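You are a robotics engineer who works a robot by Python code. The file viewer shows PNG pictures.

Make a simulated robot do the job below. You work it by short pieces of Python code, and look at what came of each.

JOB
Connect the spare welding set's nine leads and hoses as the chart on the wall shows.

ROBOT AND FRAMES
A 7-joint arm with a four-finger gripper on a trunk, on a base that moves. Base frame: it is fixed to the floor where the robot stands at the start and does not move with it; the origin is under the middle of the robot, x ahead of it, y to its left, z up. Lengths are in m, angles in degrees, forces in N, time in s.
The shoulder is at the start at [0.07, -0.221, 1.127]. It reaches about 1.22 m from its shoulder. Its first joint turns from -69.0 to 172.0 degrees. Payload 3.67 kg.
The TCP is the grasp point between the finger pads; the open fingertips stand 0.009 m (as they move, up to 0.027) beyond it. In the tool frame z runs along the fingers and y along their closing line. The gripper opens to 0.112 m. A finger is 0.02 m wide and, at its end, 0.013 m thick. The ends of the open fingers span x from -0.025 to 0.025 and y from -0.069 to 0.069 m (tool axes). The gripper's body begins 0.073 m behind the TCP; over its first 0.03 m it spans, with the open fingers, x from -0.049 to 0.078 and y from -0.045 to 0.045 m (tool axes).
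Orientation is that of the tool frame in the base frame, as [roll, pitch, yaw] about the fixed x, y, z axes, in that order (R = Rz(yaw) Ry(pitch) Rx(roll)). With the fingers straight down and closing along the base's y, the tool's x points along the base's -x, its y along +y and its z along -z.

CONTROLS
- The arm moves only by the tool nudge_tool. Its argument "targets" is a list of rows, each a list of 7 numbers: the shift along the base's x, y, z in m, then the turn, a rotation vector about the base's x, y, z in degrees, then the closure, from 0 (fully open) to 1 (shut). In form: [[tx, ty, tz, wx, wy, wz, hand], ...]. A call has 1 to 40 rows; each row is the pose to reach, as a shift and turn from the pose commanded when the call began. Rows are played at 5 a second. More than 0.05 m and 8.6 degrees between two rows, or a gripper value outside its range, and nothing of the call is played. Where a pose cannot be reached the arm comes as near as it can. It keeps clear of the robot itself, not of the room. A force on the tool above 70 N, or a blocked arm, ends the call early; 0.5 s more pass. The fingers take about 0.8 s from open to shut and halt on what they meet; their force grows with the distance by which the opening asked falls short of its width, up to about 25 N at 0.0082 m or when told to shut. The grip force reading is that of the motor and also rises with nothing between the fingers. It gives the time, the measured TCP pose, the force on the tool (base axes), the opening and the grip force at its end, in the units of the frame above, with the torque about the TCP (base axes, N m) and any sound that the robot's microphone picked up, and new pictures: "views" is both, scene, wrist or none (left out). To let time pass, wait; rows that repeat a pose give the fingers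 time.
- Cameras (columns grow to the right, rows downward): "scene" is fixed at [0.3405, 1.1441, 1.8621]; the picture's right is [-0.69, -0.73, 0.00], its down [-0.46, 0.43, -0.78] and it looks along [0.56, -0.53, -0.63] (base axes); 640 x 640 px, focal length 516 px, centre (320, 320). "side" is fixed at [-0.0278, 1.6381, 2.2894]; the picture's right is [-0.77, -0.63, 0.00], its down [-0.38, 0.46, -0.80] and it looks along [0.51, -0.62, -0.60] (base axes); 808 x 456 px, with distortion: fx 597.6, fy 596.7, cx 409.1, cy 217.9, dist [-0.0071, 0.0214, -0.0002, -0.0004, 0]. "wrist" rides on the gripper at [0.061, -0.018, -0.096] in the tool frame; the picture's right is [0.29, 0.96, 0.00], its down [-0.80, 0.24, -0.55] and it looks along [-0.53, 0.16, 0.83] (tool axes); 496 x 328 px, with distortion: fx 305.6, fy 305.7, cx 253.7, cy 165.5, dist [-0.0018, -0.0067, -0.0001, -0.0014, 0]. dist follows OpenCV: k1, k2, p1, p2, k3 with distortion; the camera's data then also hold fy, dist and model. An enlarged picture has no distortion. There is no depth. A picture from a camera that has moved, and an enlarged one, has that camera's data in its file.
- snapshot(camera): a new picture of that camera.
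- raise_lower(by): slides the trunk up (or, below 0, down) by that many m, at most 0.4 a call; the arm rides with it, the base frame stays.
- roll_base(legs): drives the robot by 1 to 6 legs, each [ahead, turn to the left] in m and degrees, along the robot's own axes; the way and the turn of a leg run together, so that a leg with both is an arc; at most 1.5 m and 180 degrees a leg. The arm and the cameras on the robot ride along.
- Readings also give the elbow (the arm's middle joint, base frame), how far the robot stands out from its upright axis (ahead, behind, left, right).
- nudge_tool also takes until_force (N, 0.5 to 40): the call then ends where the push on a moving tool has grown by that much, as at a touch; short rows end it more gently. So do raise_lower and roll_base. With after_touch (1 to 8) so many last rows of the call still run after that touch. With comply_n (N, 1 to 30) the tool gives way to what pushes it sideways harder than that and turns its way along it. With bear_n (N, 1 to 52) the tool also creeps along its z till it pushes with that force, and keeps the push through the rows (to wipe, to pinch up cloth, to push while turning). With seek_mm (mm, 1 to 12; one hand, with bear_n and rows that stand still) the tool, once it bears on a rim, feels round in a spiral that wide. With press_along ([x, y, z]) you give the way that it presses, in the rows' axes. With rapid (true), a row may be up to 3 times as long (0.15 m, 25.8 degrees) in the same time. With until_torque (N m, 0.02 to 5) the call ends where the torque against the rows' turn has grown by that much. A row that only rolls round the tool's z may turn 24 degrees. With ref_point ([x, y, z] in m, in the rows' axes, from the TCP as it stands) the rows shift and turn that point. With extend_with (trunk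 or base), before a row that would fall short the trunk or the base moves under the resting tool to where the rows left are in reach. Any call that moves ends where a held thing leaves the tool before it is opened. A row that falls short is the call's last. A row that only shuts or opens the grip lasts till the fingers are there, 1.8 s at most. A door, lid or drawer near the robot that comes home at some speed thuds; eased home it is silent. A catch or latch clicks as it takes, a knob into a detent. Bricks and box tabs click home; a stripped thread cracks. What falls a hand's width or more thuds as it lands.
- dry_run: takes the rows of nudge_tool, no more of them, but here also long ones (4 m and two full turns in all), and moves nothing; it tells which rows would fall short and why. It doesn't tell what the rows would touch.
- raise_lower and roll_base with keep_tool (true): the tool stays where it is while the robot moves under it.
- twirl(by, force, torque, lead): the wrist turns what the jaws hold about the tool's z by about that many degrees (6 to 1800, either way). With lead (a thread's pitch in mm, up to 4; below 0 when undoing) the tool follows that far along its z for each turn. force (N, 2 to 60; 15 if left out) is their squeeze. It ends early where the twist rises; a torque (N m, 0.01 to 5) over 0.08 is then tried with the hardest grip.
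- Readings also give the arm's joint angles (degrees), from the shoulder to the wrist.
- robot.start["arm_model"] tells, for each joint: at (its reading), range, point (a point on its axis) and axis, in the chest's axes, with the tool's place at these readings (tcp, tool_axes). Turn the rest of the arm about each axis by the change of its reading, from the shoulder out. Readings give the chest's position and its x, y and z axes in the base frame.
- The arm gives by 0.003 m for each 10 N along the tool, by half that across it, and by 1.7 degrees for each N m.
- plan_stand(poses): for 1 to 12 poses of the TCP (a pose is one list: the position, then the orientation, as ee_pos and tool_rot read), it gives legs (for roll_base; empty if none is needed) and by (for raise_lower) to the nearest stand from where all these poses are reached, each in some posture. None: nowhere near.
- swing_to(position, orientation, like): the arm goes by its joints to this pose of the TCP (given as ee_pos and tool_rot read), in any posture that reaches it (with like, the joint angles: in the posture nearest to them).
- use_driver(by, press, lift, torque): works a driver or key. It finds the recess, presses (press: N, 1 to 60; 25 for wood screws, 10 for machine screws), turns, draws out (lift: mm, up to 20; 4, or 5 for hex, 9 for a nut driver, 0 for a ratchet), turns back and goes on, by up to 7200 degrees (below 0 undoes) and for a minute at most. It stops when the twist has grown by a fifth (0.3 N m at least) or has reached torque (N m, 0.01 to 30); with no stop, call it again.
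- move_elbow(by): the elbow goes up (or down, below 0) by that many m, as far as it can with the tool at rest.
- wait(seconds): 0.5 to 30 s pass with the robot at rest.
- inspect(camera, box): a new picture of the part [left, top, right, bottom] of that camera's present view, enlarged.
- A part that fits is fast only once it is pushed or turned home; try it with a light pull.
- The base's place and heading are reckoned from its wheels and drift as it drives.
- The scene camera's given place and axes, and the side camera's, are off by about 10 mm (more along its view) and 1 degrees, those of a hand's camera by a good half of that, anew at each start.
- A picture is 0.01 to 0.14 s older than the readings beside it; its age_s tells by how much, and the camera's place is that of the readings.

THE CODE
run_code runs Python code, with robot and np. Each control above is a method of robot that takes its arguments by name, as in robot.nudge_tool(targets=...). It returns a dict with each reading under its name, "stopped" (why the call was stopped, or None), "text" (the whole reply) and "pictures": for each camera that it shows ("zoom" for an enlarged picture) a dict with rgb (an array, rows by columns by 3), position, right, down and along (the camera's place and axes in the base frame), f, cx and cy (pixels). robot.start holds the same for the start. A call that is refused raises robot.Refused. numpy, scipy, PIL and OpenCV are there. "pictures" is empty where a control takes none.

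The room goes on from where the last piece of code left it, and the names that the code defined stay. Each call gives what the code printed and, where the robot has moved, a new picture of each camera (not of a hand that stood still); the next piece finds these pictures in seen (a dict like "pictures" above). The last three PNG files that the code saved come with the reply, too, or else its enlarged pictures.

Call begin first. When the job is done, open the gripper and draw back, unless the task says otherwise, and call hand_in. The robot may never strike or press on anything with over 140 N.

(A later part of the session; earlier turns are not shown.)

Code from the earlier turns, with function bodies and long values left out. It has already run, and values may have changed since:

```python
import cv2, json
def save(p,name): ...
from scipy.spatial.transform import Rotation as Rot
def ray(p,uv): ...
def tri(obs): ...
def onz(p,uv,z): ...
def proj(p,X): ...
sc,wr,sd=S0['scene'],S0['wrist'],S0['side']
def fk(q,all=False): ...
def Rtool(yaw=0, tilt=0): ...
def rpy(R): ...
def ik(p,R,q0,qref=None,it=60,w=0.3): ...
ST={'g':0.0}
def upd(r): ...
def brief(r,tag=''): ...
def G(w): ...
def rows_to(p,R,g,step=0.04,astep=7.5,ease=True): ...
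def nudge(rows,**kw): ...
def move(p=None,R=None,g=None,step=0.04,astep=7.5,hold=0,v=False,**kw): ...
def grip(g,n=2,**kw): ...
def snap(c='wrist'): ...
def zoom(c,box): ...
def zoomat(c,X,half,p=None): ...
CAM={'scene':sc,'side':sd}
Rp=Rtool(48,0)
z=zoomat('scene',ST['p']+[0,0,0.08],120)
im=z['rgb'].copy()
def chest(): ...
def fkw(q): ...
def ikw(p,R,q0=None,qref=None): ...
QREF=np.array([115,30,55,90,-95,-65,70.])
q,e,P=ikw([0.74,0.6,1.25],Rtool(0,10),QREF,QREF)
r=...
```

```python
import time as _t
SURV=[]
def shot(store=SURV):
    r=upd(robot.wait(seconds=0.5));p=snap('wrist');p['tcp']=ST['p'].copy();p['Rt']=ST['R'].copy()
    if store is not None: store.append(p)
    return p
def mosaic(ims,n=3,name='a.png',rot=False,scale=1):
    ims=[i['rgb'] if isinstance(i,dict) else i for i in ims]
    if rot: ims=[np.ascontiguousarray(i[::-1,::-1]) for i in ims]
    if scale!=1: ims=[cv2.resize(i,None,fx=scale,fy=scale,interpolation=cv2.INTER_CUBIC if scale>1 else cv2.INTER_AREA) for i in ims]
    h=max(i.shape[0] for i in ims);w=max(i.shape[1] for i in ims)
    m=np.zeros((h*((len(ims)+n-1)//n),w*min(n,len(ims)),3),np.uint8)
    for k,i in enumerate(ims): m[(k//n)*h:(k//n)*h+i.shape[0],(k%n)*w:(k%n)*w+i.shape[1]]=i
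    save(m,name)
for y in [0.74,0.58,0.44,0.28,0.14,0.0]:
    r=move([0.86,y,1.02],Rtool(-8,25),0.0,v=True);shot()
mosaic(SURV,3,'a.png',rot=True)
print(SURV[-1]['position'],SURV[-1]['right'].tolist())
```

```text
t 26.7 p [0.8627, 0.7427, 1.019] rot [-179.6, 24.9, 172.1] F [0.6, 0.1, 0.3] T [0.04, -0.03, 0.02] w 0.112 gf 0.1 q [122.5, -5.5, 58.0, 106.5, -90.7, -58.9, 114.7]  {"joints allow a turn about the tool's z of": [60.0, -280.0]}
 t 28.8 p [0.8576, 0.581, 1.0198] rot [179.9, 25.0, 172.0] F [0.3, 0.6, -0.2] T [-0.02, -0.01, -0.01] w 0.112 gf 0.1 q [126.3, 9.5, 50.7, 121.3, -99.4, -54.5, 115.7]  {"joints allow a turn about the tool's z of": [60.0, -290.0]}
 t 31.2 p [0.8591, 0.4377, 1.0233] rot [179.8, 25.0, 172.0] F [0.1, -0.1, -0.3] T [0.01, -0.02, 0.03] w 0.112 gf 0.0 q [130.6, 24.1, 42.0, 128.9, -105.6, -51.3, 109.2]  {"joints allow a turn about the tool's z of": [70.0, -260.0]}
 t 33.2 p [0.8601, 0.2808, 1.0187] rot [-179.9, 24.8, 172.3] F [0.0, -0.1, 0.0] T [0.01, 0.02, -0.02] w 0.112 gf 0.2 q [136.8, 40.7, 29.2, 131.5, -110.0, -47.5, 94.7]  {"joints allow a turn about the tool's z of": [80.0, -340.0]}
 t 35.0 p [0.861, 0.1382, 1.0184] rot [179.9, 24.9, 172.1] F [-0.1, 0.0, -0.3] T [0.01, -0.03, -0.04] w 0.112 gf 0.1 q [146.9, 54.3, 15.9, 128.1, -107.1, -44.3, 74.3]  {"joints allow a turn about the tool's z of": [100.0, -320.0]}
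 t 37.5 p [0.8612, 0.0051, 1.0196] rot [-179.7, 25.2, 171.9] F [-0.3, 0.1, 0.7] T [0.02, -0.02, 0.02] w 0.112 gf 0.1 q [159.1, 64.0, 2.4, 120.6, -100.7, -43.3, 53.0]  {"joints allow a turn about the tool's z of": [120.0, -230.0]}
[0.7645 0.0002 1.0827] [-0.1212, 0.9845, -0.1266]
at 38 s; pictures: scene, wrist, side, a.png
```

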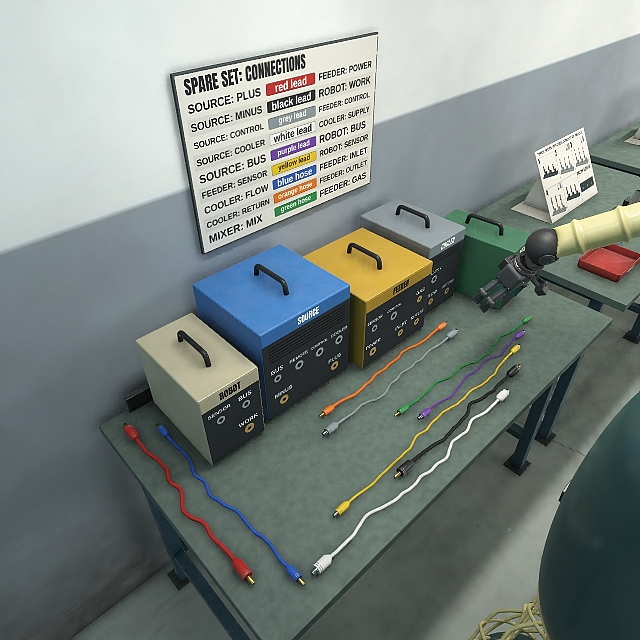

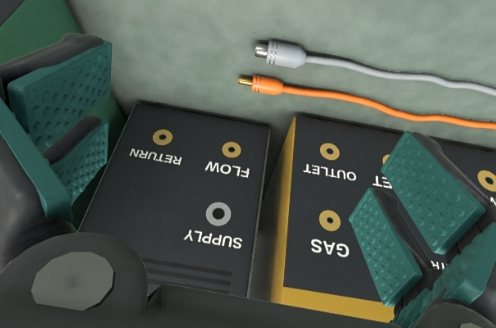

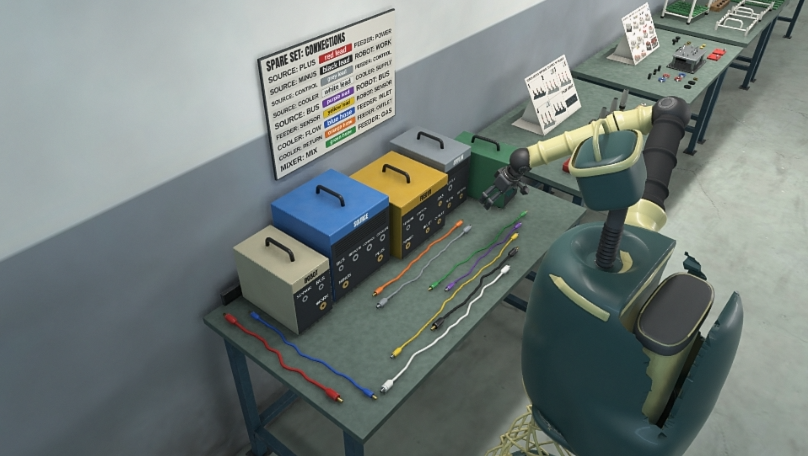

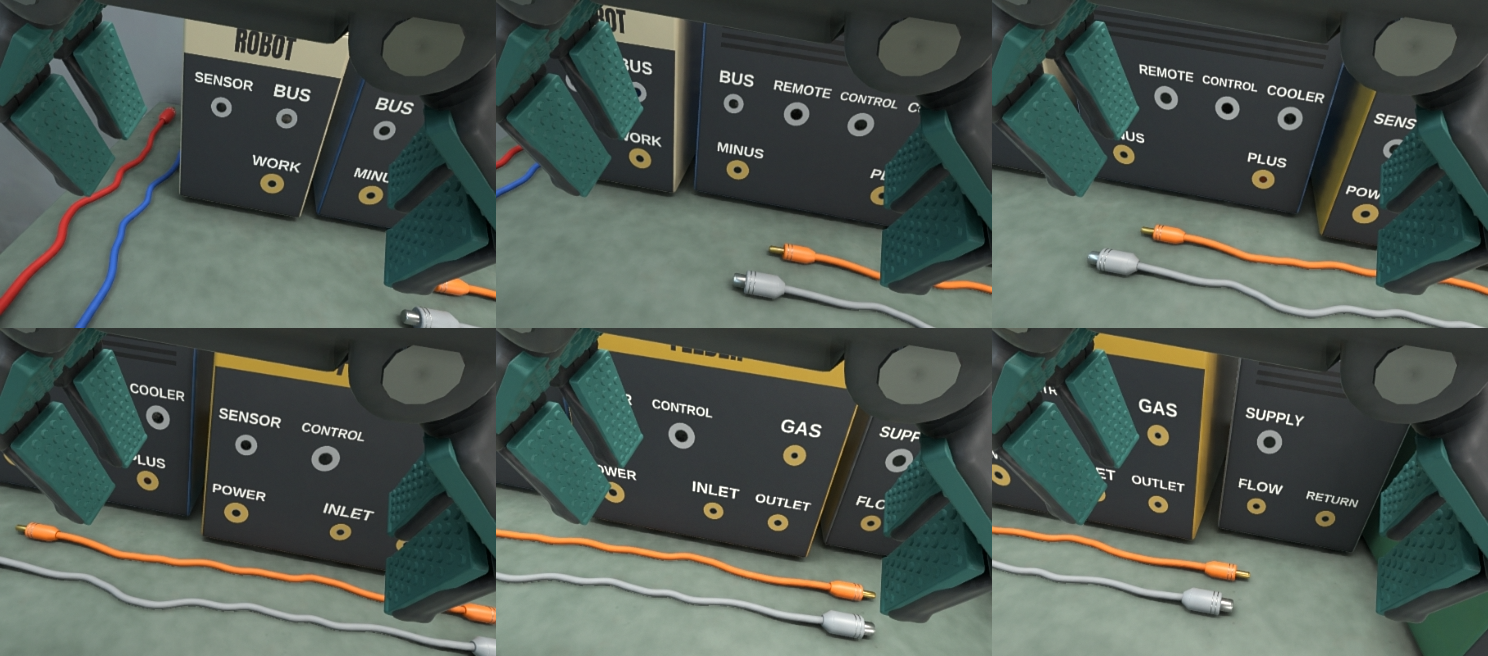

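```python
for p in SURV: print(p['tcp'],rpy(p['Rt']))
n0=len(SURV)
for P_,yaw,t in [((0.78,-0.12,1.03),-25,30),((0.78,-0.27,1.0),-8,30),((0.80,-0.22,0.95),-15,40),((0.82,-0.1,1.0),10,30),((0.93,-0.04,0.97),-15,20),((0.90,0.10,0.93),15,40),((0.90,0.28,0.93),-40,40),((0.93,0.40,0.95),-10,35),((0.95,0.48,1.0),25,15),((0.93,0.62,0.94),15,40),((0.93,0.76,0.98),-35,20),((0.9,0.66,1.0),-40,30)]:
    r=move(P_,Rtool(yaw,t),0.0);p=shot();print(P_,np.array(r['ee_pos'])-P_,p['tcp']-P_,r['joint angles'],r['elbow'])
mosaic(SURV[n0:],3,'a.png',rot=True)
```

```text
[0.8625 0.7425 1.0192] [-179.7   25.   172.1]
[0.858  0.5815 1.0185] [179.8  25.1 171.9]
[0.8591 0.4382 1.0234] [179.7  25.1 171.9]
[0.8598 0.2804 1.0185] [-179.8   24.8  172.2]
[0.8608 0.1379 1.0189] [-179.9   24.8  172.1]
[0.8611 0.0048 1.0195] [-179.7   25.3  171.8]
(0.78, -0.12, 1.03) [-0.0002 -0.0031  0.0014] [ 0.0002 -0.0033  0.0014] [169.7, 44.8, -29.1, 122.2, -110.0, -18.2, 77.7] [0.3677, -0.0729, 1.5903]
(0.78, -0.27, 1.0) [-0.0011 -0.0001  0.0006] [0.     0.0016 0.0013] [149.6, 35.8, -43.1, 103.1, -115.5, 23.1, 73.0] [0.5053, -0.0274, 1.5833]
(0.8, -0.22, 0.95) [-0.0021 -0.004  -0.0047] [-0.0004  0.0038  0.0007] [141.2, 33.5, -39.2, 110.8, -62.0, 29.3, 30.8] [0.56, -0.0061, 1.5573]
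(0.82, -0.1, 1.0) [-0.002  -0.0056 -0.0036] [-0.0023 -0.0057 -0.0037] [144.9, 24.3, -36.8, 114.1, -100.5, 29.0, 52.1] [0.5684, 0.0631, 1.6071]
(0.93, -0.04, 0.97) [ 0.0002 -0.0005  0.0014] [ 0.     -0.0005  0.0014] [130.0, 3.5, -33.3, 106.3, -102.6, 26.1, 100.0] [0.7034, 0.2388, 1.5573]
(0.9, 0.1, 0.93) [-0.0013  0.0006  0.0022] [-0.001   0.0004  0.0019] [129.8, 5.3, -25.1, 121.9, -55.8, 45.1, 26.3] [0.7052, 0.2283, 1.5545]
(0.9, 0.28, 0.93) [ 0.0015 -0.0004  0.0007] [ 0.002  -0.0002  0.0007] [132.4, -2.7, 9.3, 125.1, 56.3, 39.1, -13.8] [0.6977, 0.3221, 1.5714]
(0.93, 0.4, 0.95) [ 0.001   0.0003 -0.002 ] [ 0.0013  0.0003 -0.0022] [135.0, -4.4, 14.7, 123.1, 41.8, 28.5, -24.6] [0.6817, 0.3396, 1.5909]
(0.95, 0.48, 1.0) [-0.0007 -0.0014  0.0016] [-0.0009 -0.001   0.0012] [141.1, -11.3, 11.6, 110.9, 16.5, -15.0, -26.8] [0.6411, 0.4034, 1.618]
(0.93, 0.62, 0.94) [-0.0004  0.0009  0.0012] [-0.0009  0.0013  0.0008] [132.8, -15.7, 26.3, 116.4, 31.2, 29.0, -25.1] [0.6813, 0.4465, 1.5607]
(0.93, 0.76, 0.98) [ 0.0001  0.0004 -0.0024] [ 0.      0.0007 -0.0028] [113.0, -9.1, 58.0, 88.8, 98.6, 68.3, -55.0] [0.7699, 0.3991, 1.4322]
(0.9, 0.66, 1.0) [0.0028 0.0002 0.    ] [0.0016 0.0014 0.0016] [120.7, -4.7, 53.3, 103.4, 92.5, 69.5, -41.8] [0.7465, 0.3597, 1.491]
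at 70 s; pictures: scene, wrist, side, a.png
```

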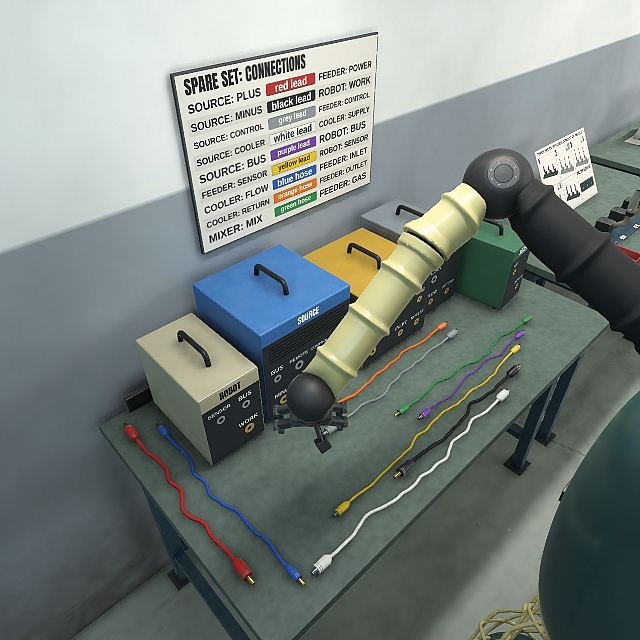

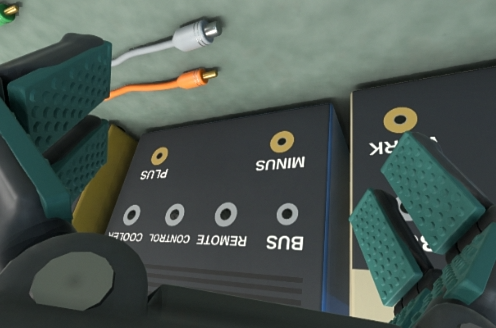

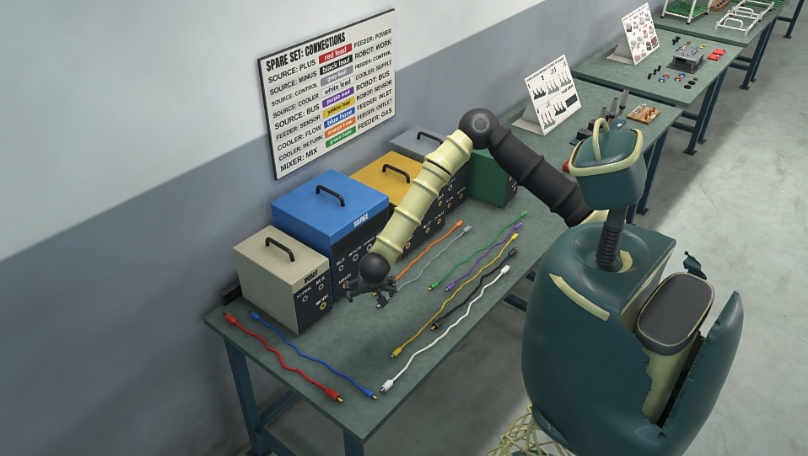

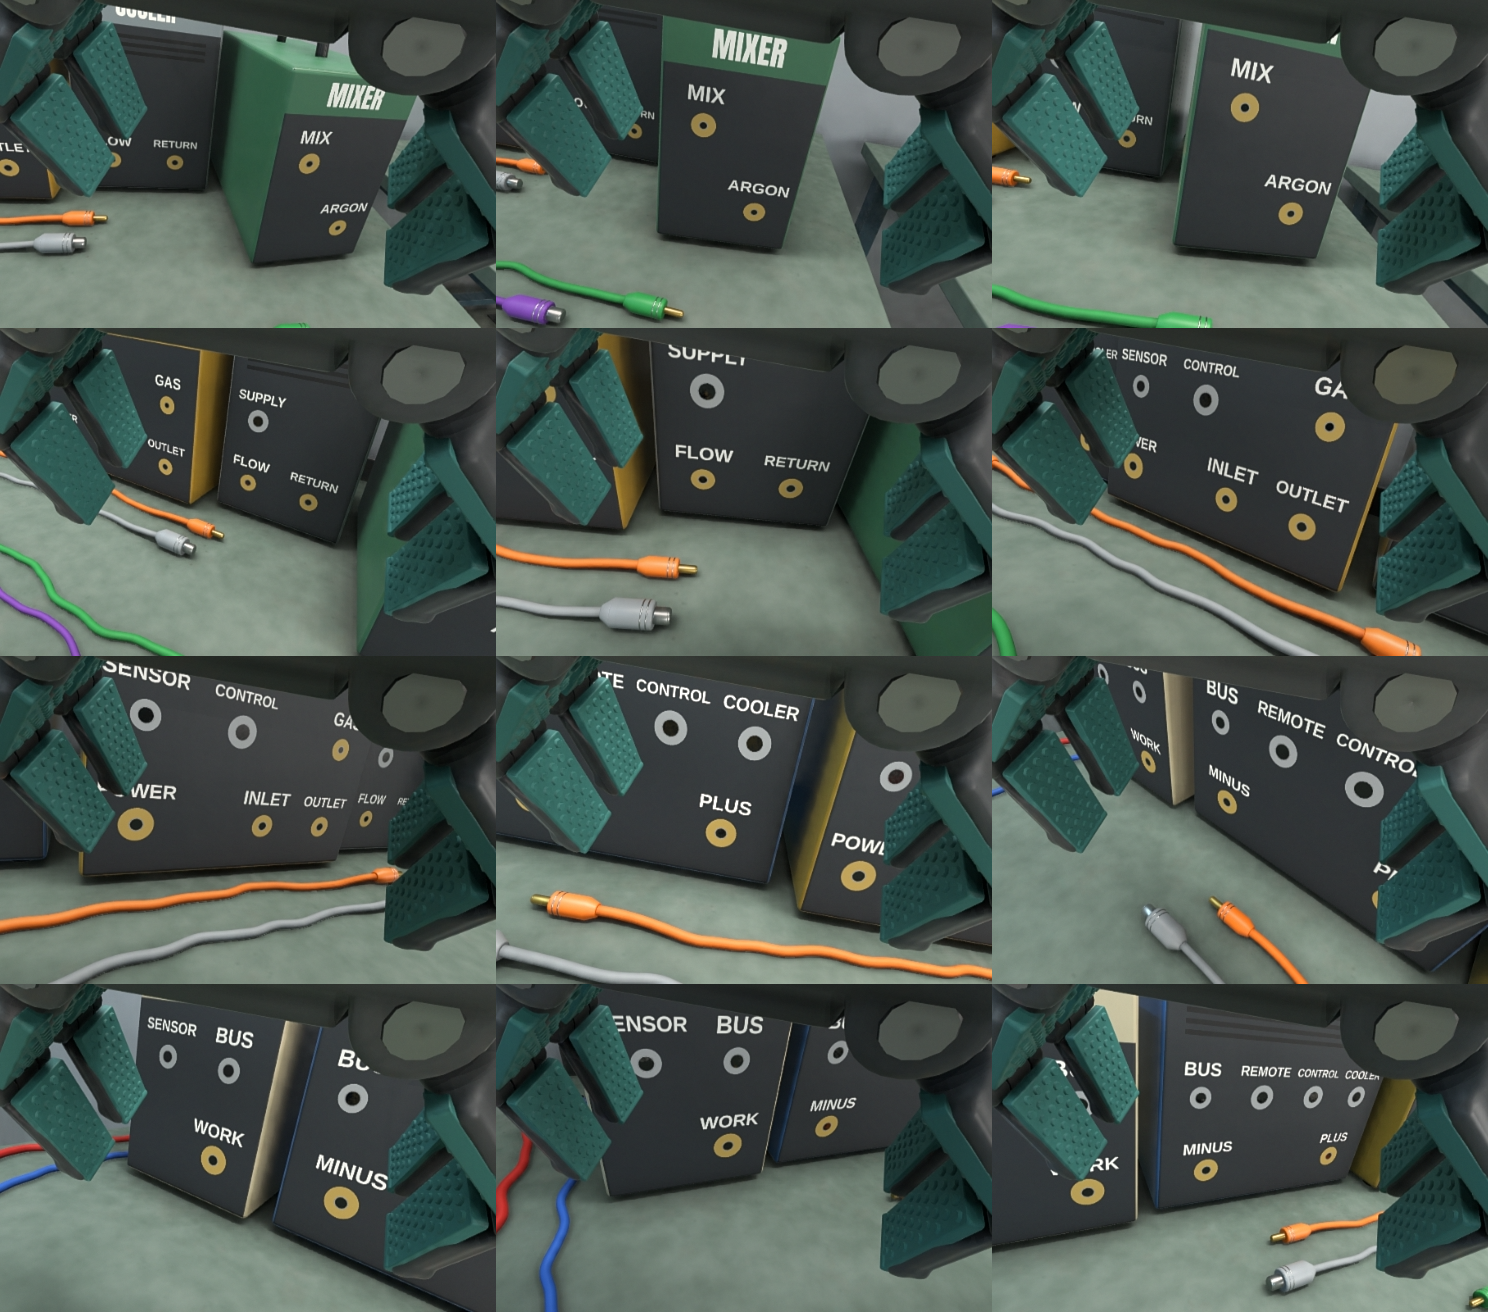

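```python
from scipy.optimize import least_squares
from scipy.ndimage import map_coordinates
picks={0:dict(R_SENSOR=(221,107),R_BUS=(286,118),R_WORK=(272,183),S_BUS=(384,130),S_MINUS=(370,195)),
1:dict(R_WORK=(640,158),S_BUS=(733,103),S_REMOTE=(796,114),S_CONTROL=(860,124),S_MINUS=(737,169)),
2:dict(S_REMOTE=(1166,97),S_CONTROL=(1227,108),S_COOLER=(1290,118),S_PLUS=(1263,179),F_POWER=(1365,214)),
3:dict(S_COOLER=(157,417),S_PLUS=(147,480),F_SENSOR=(245,445),F_CONTROL=(325,459),F_POWER=(236,513),F_INLET=(340,532)),
4:dict(F_CONTROL=(681,435),F_GAS=(794,455),F_INLET=(713,510),F_OUTLET=(777,522),C_SUPPLY=(899,460),C_FLOW=(870,523)),
5:dict(F_GAS=(1157,435),F_OUTLET=(1157,504),C_SUPPLY=(1269,441),C_FLOW=(1256,506),C_RETURN=(1325,518)),
6:dict(C_RETURN=(175,162),M_MIX=(309,163),M_ARGON=(337,227)),
7:dict(M_MIX=(703,125),M_ARGON=(754,212)),8:dict(M_MIX=(1244,107),M_ARGON=(1290,213)),
9:dict(F_GAS=(167,405),F_OUTLET=(165,467),C_SUPPLY=(258,421),C_FLOW=(248,482),C_RETURN=(308,502)),
10:dict(C_SUPPLY=(707,391),C_FLOW=(702,479),C_RETURN=(790,488)),
11:dict(F_SENSOR=(1141,386),F_CONTROL=(1205,400),F_GAS=(1329,427),F_POWER=(1133,466),F_INLET=(1226,499),F_OUTLET=(1301,526)),
12:dict(F_SENSOR=(145,715),F_CONTROL=(242,732),F_GAS=(340,749),F_POWER=(135,824),F_INLET=(262,826),F_OUTLET=(319,826),C_SUPPLY=(385,757),C_FLOW=(366,819)),
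13:dict(S_CONTROL=(670,728),S_COOLER=(754,743),S_PLUS=(720,833),F_SENSOR=(896,776),F_POWER=(858,876)),
14:dict(R_BUS=(1139,692),R_WORK=(1148,762),S_BUS=(1220,722),S_MINUS=(1227,802),S_REMOTE=(1283,751),S_CONTROL=(1364,789)),
15:dict(R_SENSOR=(168,1056),R_BUS=(228,1070),R_WORK=(213,1160),S_BUS=(352,1098),S_MINUS=(341,1203)),
16:dict(R_SENSOR=(646,1063),R_BUS=(736,1061),R_WORK=(727,1145),S_BUS=(838,1052),S_MINUS=(826,1126)),
17:dict(R_WORK=(1087,1192),S_BUS=(1200,1097),S_REMOTE=(1262,1097),S_CONTROL=(1313,1097),S_COOLER=(1356,1096),S_MINUS=(1206,1170),S_PLUS=(1328,1156))}
OBS=[(i,k,np.array([495-u%496,327-v%328],float)) for i,d in picks.items() for k,(u,v) in d.items()]
names=sorted({k for _,k,_ in OBS})
def camR(p): 
    U,_,Vt=np.linalg.svd(np.array([p['right'],p['down'],p['along']]).T);return U@Vt
def projd(p,X):
    X=np.atleast_2d(X);d=(X-p['position'])@camR(p);x=d[:,0]/d[:,2];y=d[:,1]/d[:,2]
    if p.get('dist') is not None:
        k1,k2,p1,p2,k3=p['dist'];r2=x*x+y*y;s=1+k1*r2+k2*r2*r2+k3*r2**3
        x,y=x*s+2*p1*x*y+p2*(r2+2*x*x),y*s+p1*(r2+2*y*y)+2*p2*x*y
    return np.c_[p['cx']+p['f']*x,p['cy']+p.get('fy',p['f'])*y]
def corr(p,c):
    q=dict(p);R=camR(p);q['position']=p['position']+R@c[:3];R2=R@Rot.from_rotvec(c[3:6]).as_matrix()
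    q['right'],q['down'],q['along']=R2.T
    if len(c)>6: q['cx']=p['cx']+c[6];q['cy']=p['cy']+c[6]
    return q
SOCK={k:tri([(SURV[i],uv) for i,kk,uv in OBS if kk==k])[0] for k in names}
def ba(OBS):
    def res(x):
        c=x[:6];S=x[6:].reshape(-1,3);ps={i:corr(SURV[i],c) for i in {o[0] for o in OBS}}
        return np.concatenate([projd(ps[i],S[names.index(k)])[0]-uv for i,k,uv in OBS]+[c[:3]/0.02,c[3:]/0.04])
    s=least_squares(res,np.r_[np.zeros(6),np.concatenate([SOCK[k] for k in names])],loss='soft_l1',f_scale=0.7,x_scale=0.001)
    cov=np.linalg.inv(s.jac.T@s.jac);rr=s.fun[:-6].reshape(-1,2)
    print('cal',s.x[:3]*1000,np.degrees(s.x[3:6]),'sd',np.sqrt(np.diag(cov))[:6]*rr.std()*1000,'rms',rr.std())
    return s.x[:6],dict(zip(names,s.x[6:].reshape(-1,3))),rr
CAL,SOCK,rr=ba(OBS)
for k in names: print(k,SOCK[k])
```

```text
cal [-0.6024  4.4473 -3.4627] [-0.3024  0.2935 -0.2231] sd [0.7968 1.4002 0.6914 1.6828 1.6183 1.1377] rms 0.5583691021060956
C_FLOW [ 1.0763 -0.0141  0.8778]
C_RETURN [ 1.0762 -0.0991  0.878 ]
C_SUPPLY [ 1.0774 -0.0146  0.9627]
F_CONTROL [1.0442 0.2138 0.9626]
F_GAS [1.044  0.0989 0.9629]
F_INLET [1.0442 0.1736 0.8775]
F_OUTLET [1.0435 0.0991 0.878 ]
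F_POWER [1.0451 0.2941 0.8774]
F_SENSOR [1.045  0.2941 0.9627]
M_ARGON [ 0.9326 -0.2868  0.8776]
M_MIX [ 0.9266 -0.2272  0.9628]
R_BUS [1.0655 0.7137 0.9628]
R_SENSOR [1.0654 0.7829 0.9631]
R_WORK [1.0663 0.7135 0.8776]
S_BUS [1.079  0.6078 0.963 ]
S_CONTROL [1.0795 0.4677 0.963 ]
S_COOLER [1.0784 0.3982 0.9638]
S_MINUS [1.0797 0.5925 0.877 ]
S_PLUS [1.0782 0.4134 0.8783]
S_REMOTE [1.0791 0.5374 0.9636]
at 70 s; pictures: none, as the robot has not moved
```

```python
def ringfit(p,X,n=np.array([-1.,0,0]),rr=(0.008,0.018),show=False):
    e1=np.cross([0,0,1],n);e1/=np.linalg.norm(e1);e2=np.cross(n,e1)
    g=p['rgb'].astype(float)[...,:2].mean(2);X=np.array(X,float)
    th=np.linspace(0,2*np.pi,72,endpoint=False);rs=np.arange(rr[0],rr[1],0.0001)
    D=np.outer(np.cos(th),e1)+np.outer(np.sin(th),e2)
    for it in range(3):
        P=X+D[:,None,:]*rs[None,:,None];uv=projd(p,P.reshape(-1,3))
        I=map_coordinates(g,[uv[:,1],uv[:,0]],order=1,mode='nearest').reshape(len(th),-1)
        from scipy.ndimage import gaussian_filter1d
        dI=gaussian_filter1d(I,5,axis=1,order=1,mode='nearest');j=dI.argmin(1);r_=rs[j];s=-dI.min(1)
        ok=s>0.4*np.median(s)
        xy=np.c_[r_*np.cos(th),r_*np.sin(th)][ok]
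        f=least_squares(lambda a:np.linalg.norm(xy-a[:2],axis=1)-a[2],[0,0,np.median(r_)],loss='cauchy',f_scale=0.0003)
        X=X+f.x[0]*e1+f.x[1]*e2
    return X,f.x[2],np.median(np.abs(f.fun))
OBS2=[];RAD={}
for i,k,uv in OBS:
    p=corr(SURV[i],CAL);X,rad,e=ringfit(p,SOCK[k]);u=projd(p,X)[0];OBS2.append((i,k,u));RAD.setdefault(k,[]).append(rad)
    if e>0.0003 or np.linalg.norm(u-uv)>2:print(i,k,u-uv,rad,e)
CAL,SOCK,rr=ba(OBS2)
for k in names: print(k,SOCK[k],np.round(np.array(RAD[k])*1000,1))
for i in range(len(SURV)):
    m=[j for j,o in enumerate(OBS2) if o[0]==i];print(i,rr[m].mean(0).round(2),rr[m].std(0).round(2))
p=corr(snap(),CAL);z=zoomat('wrist',SOCK['S_MINUS'],28,p);save(z,'a.png');print(z['rgb'].shape,{k:v for k,v in z.items() if k!='rgb'})
z=zoomat('wrist',SOCK['S_REMOTE'],28,p);save(z,'b.png')
```

```text
6 M_ARGON [ 0.0053 -0.5158] 0.010647792139054056 0.0003587676945867504
cal [-0.5729  4.2232 -3.8896] [-0.26    0.2054 -0.2599] sd [0.7346 1.2974 0.6406 1.5374 1.5134 1.0756] rms 0.5217790885565907
C_FLOW [ 1.0761 -0.0149  0.8774] [11.6 11.6 11.6 11.6 11.6]
C_RETURN [ 1.0749 -0.0995  0.8783] [11.6 11.5 11.6 11.6]
C_SUPPLY [ 1.0763 -0.0148  0.9627] [13.7 13.6 13.7 13.7 13.5]
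F_CONTROL [1.0442 0.2132 0.9623] [13.6 13.7 13.6 13.6]
F_GAS [1.0435 0.0982 0.9628] [11.2 11.1 11.1 11.1 11.1]
F_INLET [1.0441 0.1731 0.8771] [11.6 11.6 11.6 11.6]
F_OUTLET [1.0435 0.0981 0.8777] [11.6 11.6 11.7 11.6 11.6]
F_POWER [1.0448 0.2936 0.8775] [14.  14.1 14.1 14.2 14.1]
F_SENSOR [1.0449 0.2936 0.9624] [11.1 11.1 11.1 11. ]
M_ARGON [ 0.9312 -0.2871  0.8778] [10.6 11.1 10.8]
M_MIX [ 0.9261 -0.2277  0.9625] [10.8 11.2 11. ]
R_BUS [1.0653 0.713  0.9627] [11.1 11.2 11.2 11.1]
R_SENSOR [1.0652 0.7828 0.9626] [11.1 11.2 11. ]
R_WORK [1.0655 0.713  0.8775] [14.2 14.2 14.3 14.3 14.1 14.2]
S_BUS [1.0788 0.6072 0.9627] [11.1 11.1 11.2 11.2 11.  11.1]
S_CONTROL [1.0786 0.4673 0.963 ] [13.6 13.7 13.7 13.7 13.7]
S_COOLER [1.0782 0.3974 0.9631] [13.6 13.7 13.6 13.6]
S_MINUS [1.0789 0.5921 0.8772] [14.1 14.1 14.3 14.2 14.1 14.2]
S_PLUS [1.0779 0.4125 0.8781] [14.1 14.1 14.1 14.2]
S_REMOTE [1.0786 0.5372 0.9631] [13.6 13.7 13.7 13.6]
0 [ 0.15 -0.  ] [0.07 0.07]
1 [-0.01  0.92] [0.23 0.4 ]
2 [ 0.88 -1.08] [0.32 0.17]
3 [-0.07 -0.26] [0.12 0.34]
4 [0.45 0.82] [0.11 0.12]
5 [ 0.46 -0.68] [0.11 0.07]
6 [0.07 0.36] [0.11 0.32]
7 [ 0.02 -0.46] [0.06 0.03]
8 [-0.1   0.24] [0.   0.07]
9 [-0.56 -0.11] [0.16 0.15]
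10 [-0.08 -0.17] [0.06 0.05]
11 [-0.12 -0.63] [0.11 0.25]
12 [-0.18  0.99] [0.28 0.24]
13 [-0.41  0.24] [0.13 0.27]
14 [-0.19 -0.13] [0.19 0.12]
15 [ 0.33 -0.18] [0.16 0.1 ]
16 [-0.4   0.53] [0.28 0.25]
17 [ 0.04 -0.35] [0.14 0.23]
(324, 496, 3) {'position': array([0.8123, 0.7113, 1.0553]), 'right': array([ 0.4241,  0.8943, -0.1422]), 'down': array([ 0.4676, -0.0819,  0.8801]), 'along': array([ 0.7755, -0.4399, -0.453 ]), 'f': 1769.1, 'cx': 86.7, 'cy': 303.8, 'age_s': 0.038}
at 70 s; pictures: a.png, b.png
```

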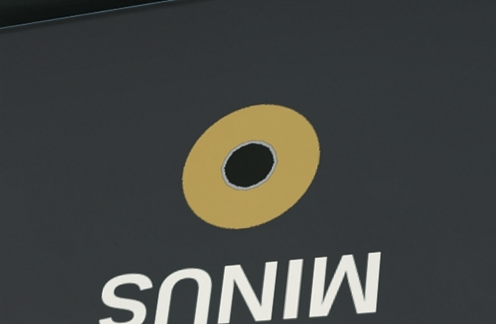

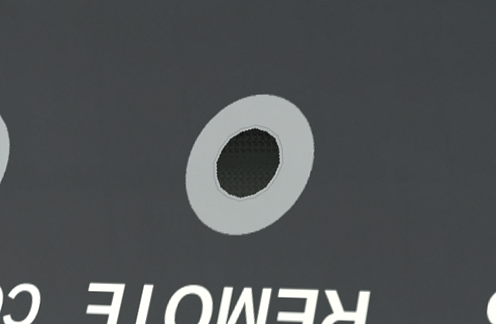

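```python
r=move([0.80,0.62,1.25],Rtool(0,0));brief(r)
r=upd(robot.raise_lower(by=-0.08));brief(r)
q,e,P=ikw([0.76,0.6,1.2],Rtool(0,0),QREF,QREF);print(q,e,P[3])
r=upd(robot.swing_to(position=[0.76,0.6,1.2],orientation=list(rpy(Rtool(0,0))),like=[float(x) for x in q]));brief(r);print(r['elbow'],r['chest position'])
```

```text
t 71.8 p [0.7967, 0.6167, 1.251] rot [-180.0, 0.0, -179.8] F [0.2, 0.5, 0.5] T [-0.01, 0.01, 0.0] w 0.112 gf 0.0 q [125.9, 19.5, 77.6, 109.8, 122.2, 80.2, -99.0]  {"joints allow a turn about the tool's z of": [300.0, -80.0]}
 t 73.3 p [0.7974, 0.6156, 1.1723] rot [-180.0, 0.0, -179.8] F [-0.2, 0.5, 1.4] T [0.02, 0.0, 0.03] w 0.112 gf 0.1 q [126.5, 19.5, 77.3, 109.6, 122.8, 80.1, -99.3]  
[130.0473  21.7065  78.2803 113.3357 -53.9882 -80.472   82.1948] 7.504388263333483e-16 [0.6659 0.1315 1.4799]
 t 80.0 p [0.7594, 0.599, 1.201] rot [-179.9, -0.3, -179.9] F [1.3, 0.3, -0.4] T [-0.02, 0.02, 0.01] w 0.112 gf 0.0 q [132.0, 21.5, 76.2, 113.5, -52.5, -79.0, 80.9]  
[0.6565, 0.1358, 1.4896] [0.228, 0.5308, 1.1665]
at 80 s; pictures: scene, wrist, side
```

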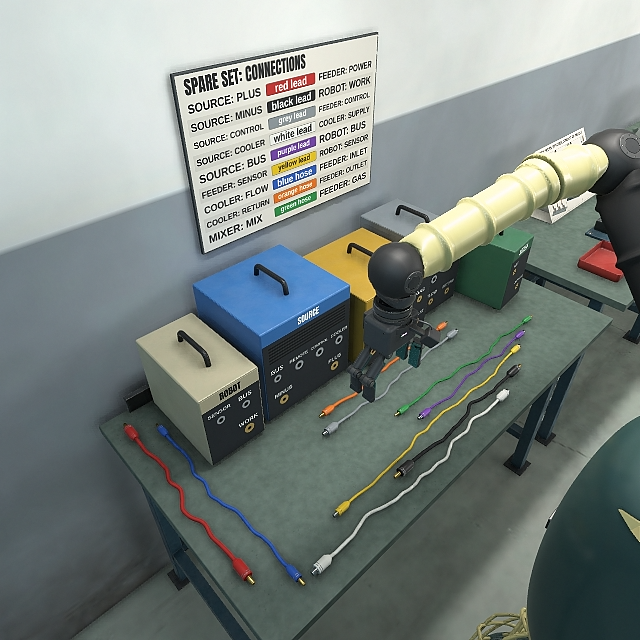

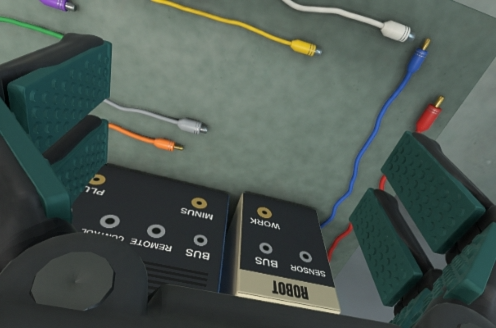

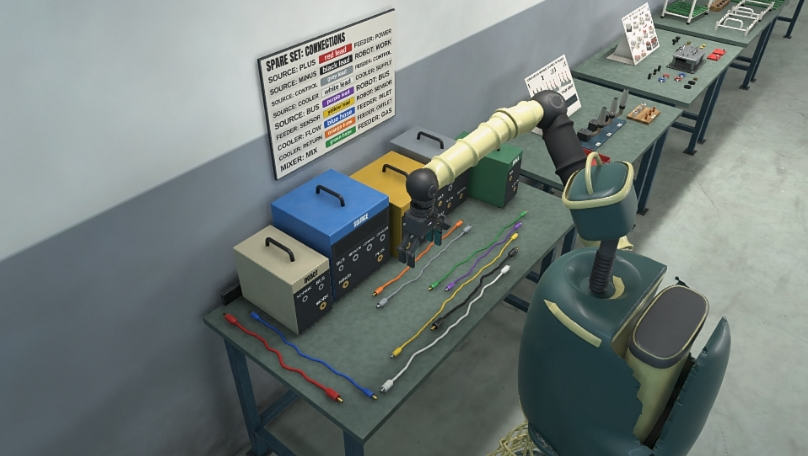

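```python
def settle(p=None,R=None,tol=0.0007,n=3,**kw):
    p=np.array(p,float);R=ST['R'] if R is None else R
    r=move(p,R,hold=1,**kw)
    for i in range(n):
        if r['stopped']:break
        if np.linalg.norm(ST['p']-p)<tol and np.linalg.norm(Rot.from_matrix(R@ST['R'].T).as_rotvec(degrees=True))<0.4:break
        r=move(p,R,hold=1)
    return r
r=settle([0.89,0.66,0.875],Rtool(0,0),g=G(0.02));brief(r)
r=move([0.89,0.66,0.82],step=0.003,until_force=3);print(r['text'])
r=upd(robot.wait(seconds=0.5));brief(r)
r=move(ST['p']+[0,0,0.12],g=0);
```

```text
t 84.2 p [0.8901, 0.6597, 0.875] rot [-179.9, 0.3, -179.9] F [-0.7, 0.3, 0.3] T [-0.02, 0.02, -0.03] w 0.0199 gf 0.0 q [109.6, 7.8, 59.7, 100.2, -73.7, -60.8, 80.4]  {"joints allow a turn about the tool's z of": [120.0, -250.0]}
 t 87.1 p [0.8892, 0.6577, 0.8481] rot [-179.9, 0.2, -179.9] F [-0.2, -0.2, 0.8] T [0.0, 0.02, -0.04] w 0.0199 gf 0.1 q [107.7, 7.3, 58.5, 99.7, -75.6, -59.4, 81.0] STOP:stopped in row 12: the force on the tool changed by as much as was asked; the commanded pose now lies on the row's line, as far along as the tool got {"joints allow a turn about the tool's z of": [120.0, -250.0], 'stopped in row 12': "the force on the tool changed by as much as was asked; the commanded pose now lies on the row's line, as far along as the tool got"}
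time: 87.1
ee_pos: [0.8892, 0.6577, 0.8481]
tool_rot: [-179.9, 0.2, -179.9]
force: [-0.2, -0.2, 0.8]
torque: [0.0, 0.02, -0.04]
grip_width: 0.0199
gripper_force: 0.1
joint angles: [107.7, 7.3, 58.5, 99.7, -75.6, -59.4, 81.0]
elbow: [0.7881, 0.2505, 1.3033]
joints allow a turn about the tool's z of: [120.0, -250.0]
trunk travel left (down, up): [-0.614, 0.226]
robot x, y, heading: [0.2326, 0.5322, -2.1]
stands out: [0.705, 0.28, 0.3, 0.336]
chest position: [0.2281, 0.5324, 1.1657]
chest axes: [[0.9991, -0.0418, -0.0001], [0.0418, 0.9991, 0.0002], [0.0001, -0.0002, 1.0]]
stopped in row 12: the force on the tool changed by as much as was asked; the commanded pose now lies on the row's line, as far along as the tool got
 t 87.6 p [0.8886, 0.6607, 0.8472] rot [-179.9, 0.3, -179.9] F [-0.2, -0.8, 1.1] T [-0.03, 0.02, 0.02] w 0.0199 gf 0.3 q [107.7, 7.2, 58.5, 99.7, -75.6, -59.3, 81.1]  {'mean force': [0.22, -0.25, 0.97]}
at 89 s; pictures: scene, wrist, side
```

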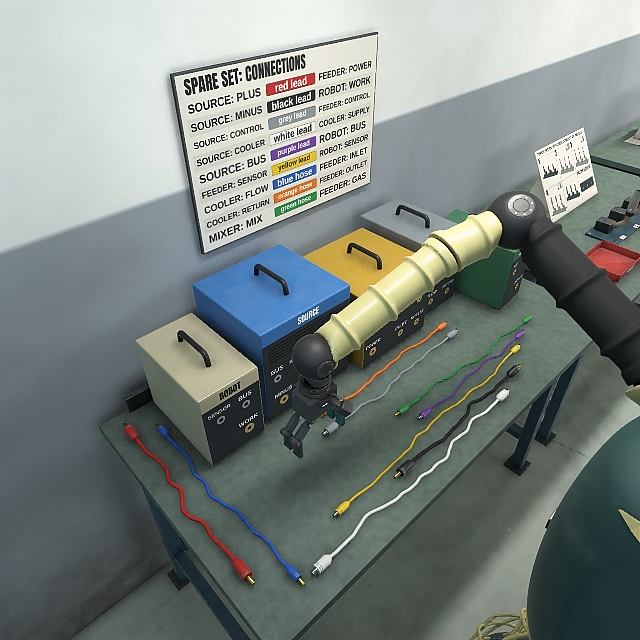

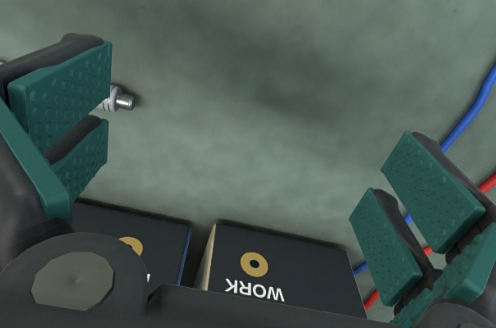

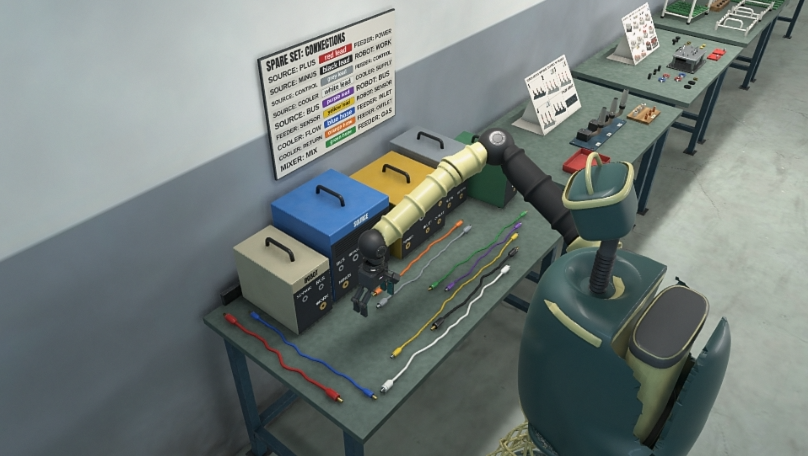

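```python
ZT=0.8205
def wsnap(): return corr(snap('wrist'),CAL)
def wzoom(X,half=50,p=None):
    p=p or wsnap()
    return corr(zoomat('wrist',X,half,p),CAL)
def rect(p,C,ex,ey,w,h,res):
    # picture of the plane through C: columns along ex, rows along ey
    a=(np.arange(int(w/res))-int(w/res)/2)*res;b=(np.arange(int(h/res))-int(h/res)/2)*res
    P=np.array(C)+a[None,:,None]*np.array(ex)+b[:,None,None]*np.array(ey)
    uv=projd(p,P.reshape(-1,3)).reshape(len(b),len(a),2).astype(np.float32)
    return cv2.remap(p['rgb'],uv[...,0],uv[...,1],cv2.INTER_CUBIC)
def top(p,xy,z,w=0.12,h=0.12,res=0.00025,grid=0.01):
    # up in the picture is +x, left is +y
    im=rect(p,[xy[0],xy[1],z],[0,-1,0],[-1,0,0],w,h,res);H,W=im.shape[:2]
    for x in np.arange(np.ceil((xy[0]-h/2)/grid),(xy[0]+h/2)/grid)*grid:
        v=int(round(H/2-(x-xy[0])/res));cv2.putText(im,'%.2f'%x,(0,v+4),0,0.35,(255,255,0),1)
        for y in np.arange(np.ceil((xy[1]-w/2)/grid),(xy[1]+w/2)/grid)*grid:
            u=int(round(W/2-(y-xy[1])/res));cv2.circle(im,(u,v),1,(0,255,255),-1)
    for k,y in enumerate(np.arange(np.ceil((xy[1]-w/2)/grid),(xy[1]+w/2)/grid)*grid):
        u=int(round(W/2-(y-xy[1])/res));cv2.putText(im,'%.2f'%y,(u-14,H-4),0,0.35,(255,255,0),1)
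    return im
ims=[];PV={}
for n,xy in [('greyL',(0.965,0.56)),('yelL',(0.765,0.69)),('red',(0.80,0.92)),('whL',(0.71,0.82)),('blkL',(0.74,0.51)),('grnL',(0.84,0.37))]:
    tp=[xy[0]-0.02,xy[1]-0.0,0.95]
    r=move(tp,Rtool(0,0),0,hold=2);z=wzoom([*xy,ZT+0.01],70);PV[n]=z;ims.append(top(z,xy,ZT+0.01));print(n,r['joint angles'])
mosaic(ims,3,'a.png')
```

```text
greyL [113.2, 18.2, 60.9, 99.5, -69.9, -67.1, 69.2]
yelL [118.0, 6.2, 65.6, 115.5, -71.1, -60.6, 95.8]
red [112.4, -16.6, 70.7, 85.5, -64.6, -67.8, 90.7]
whL [117.8, -8.1, 70.2, 107.8, -67.9, -60.9, 102.6]
blkL [123.0, 25.3, 57.6, 131.4, -76.4, -59.1, 91.7]
grnL [123.4, 40.5, 51.3, 124.6, -77.0, -64.1, 70.0]
at 100 s; pictures: scene, wrist, side, a.png
```

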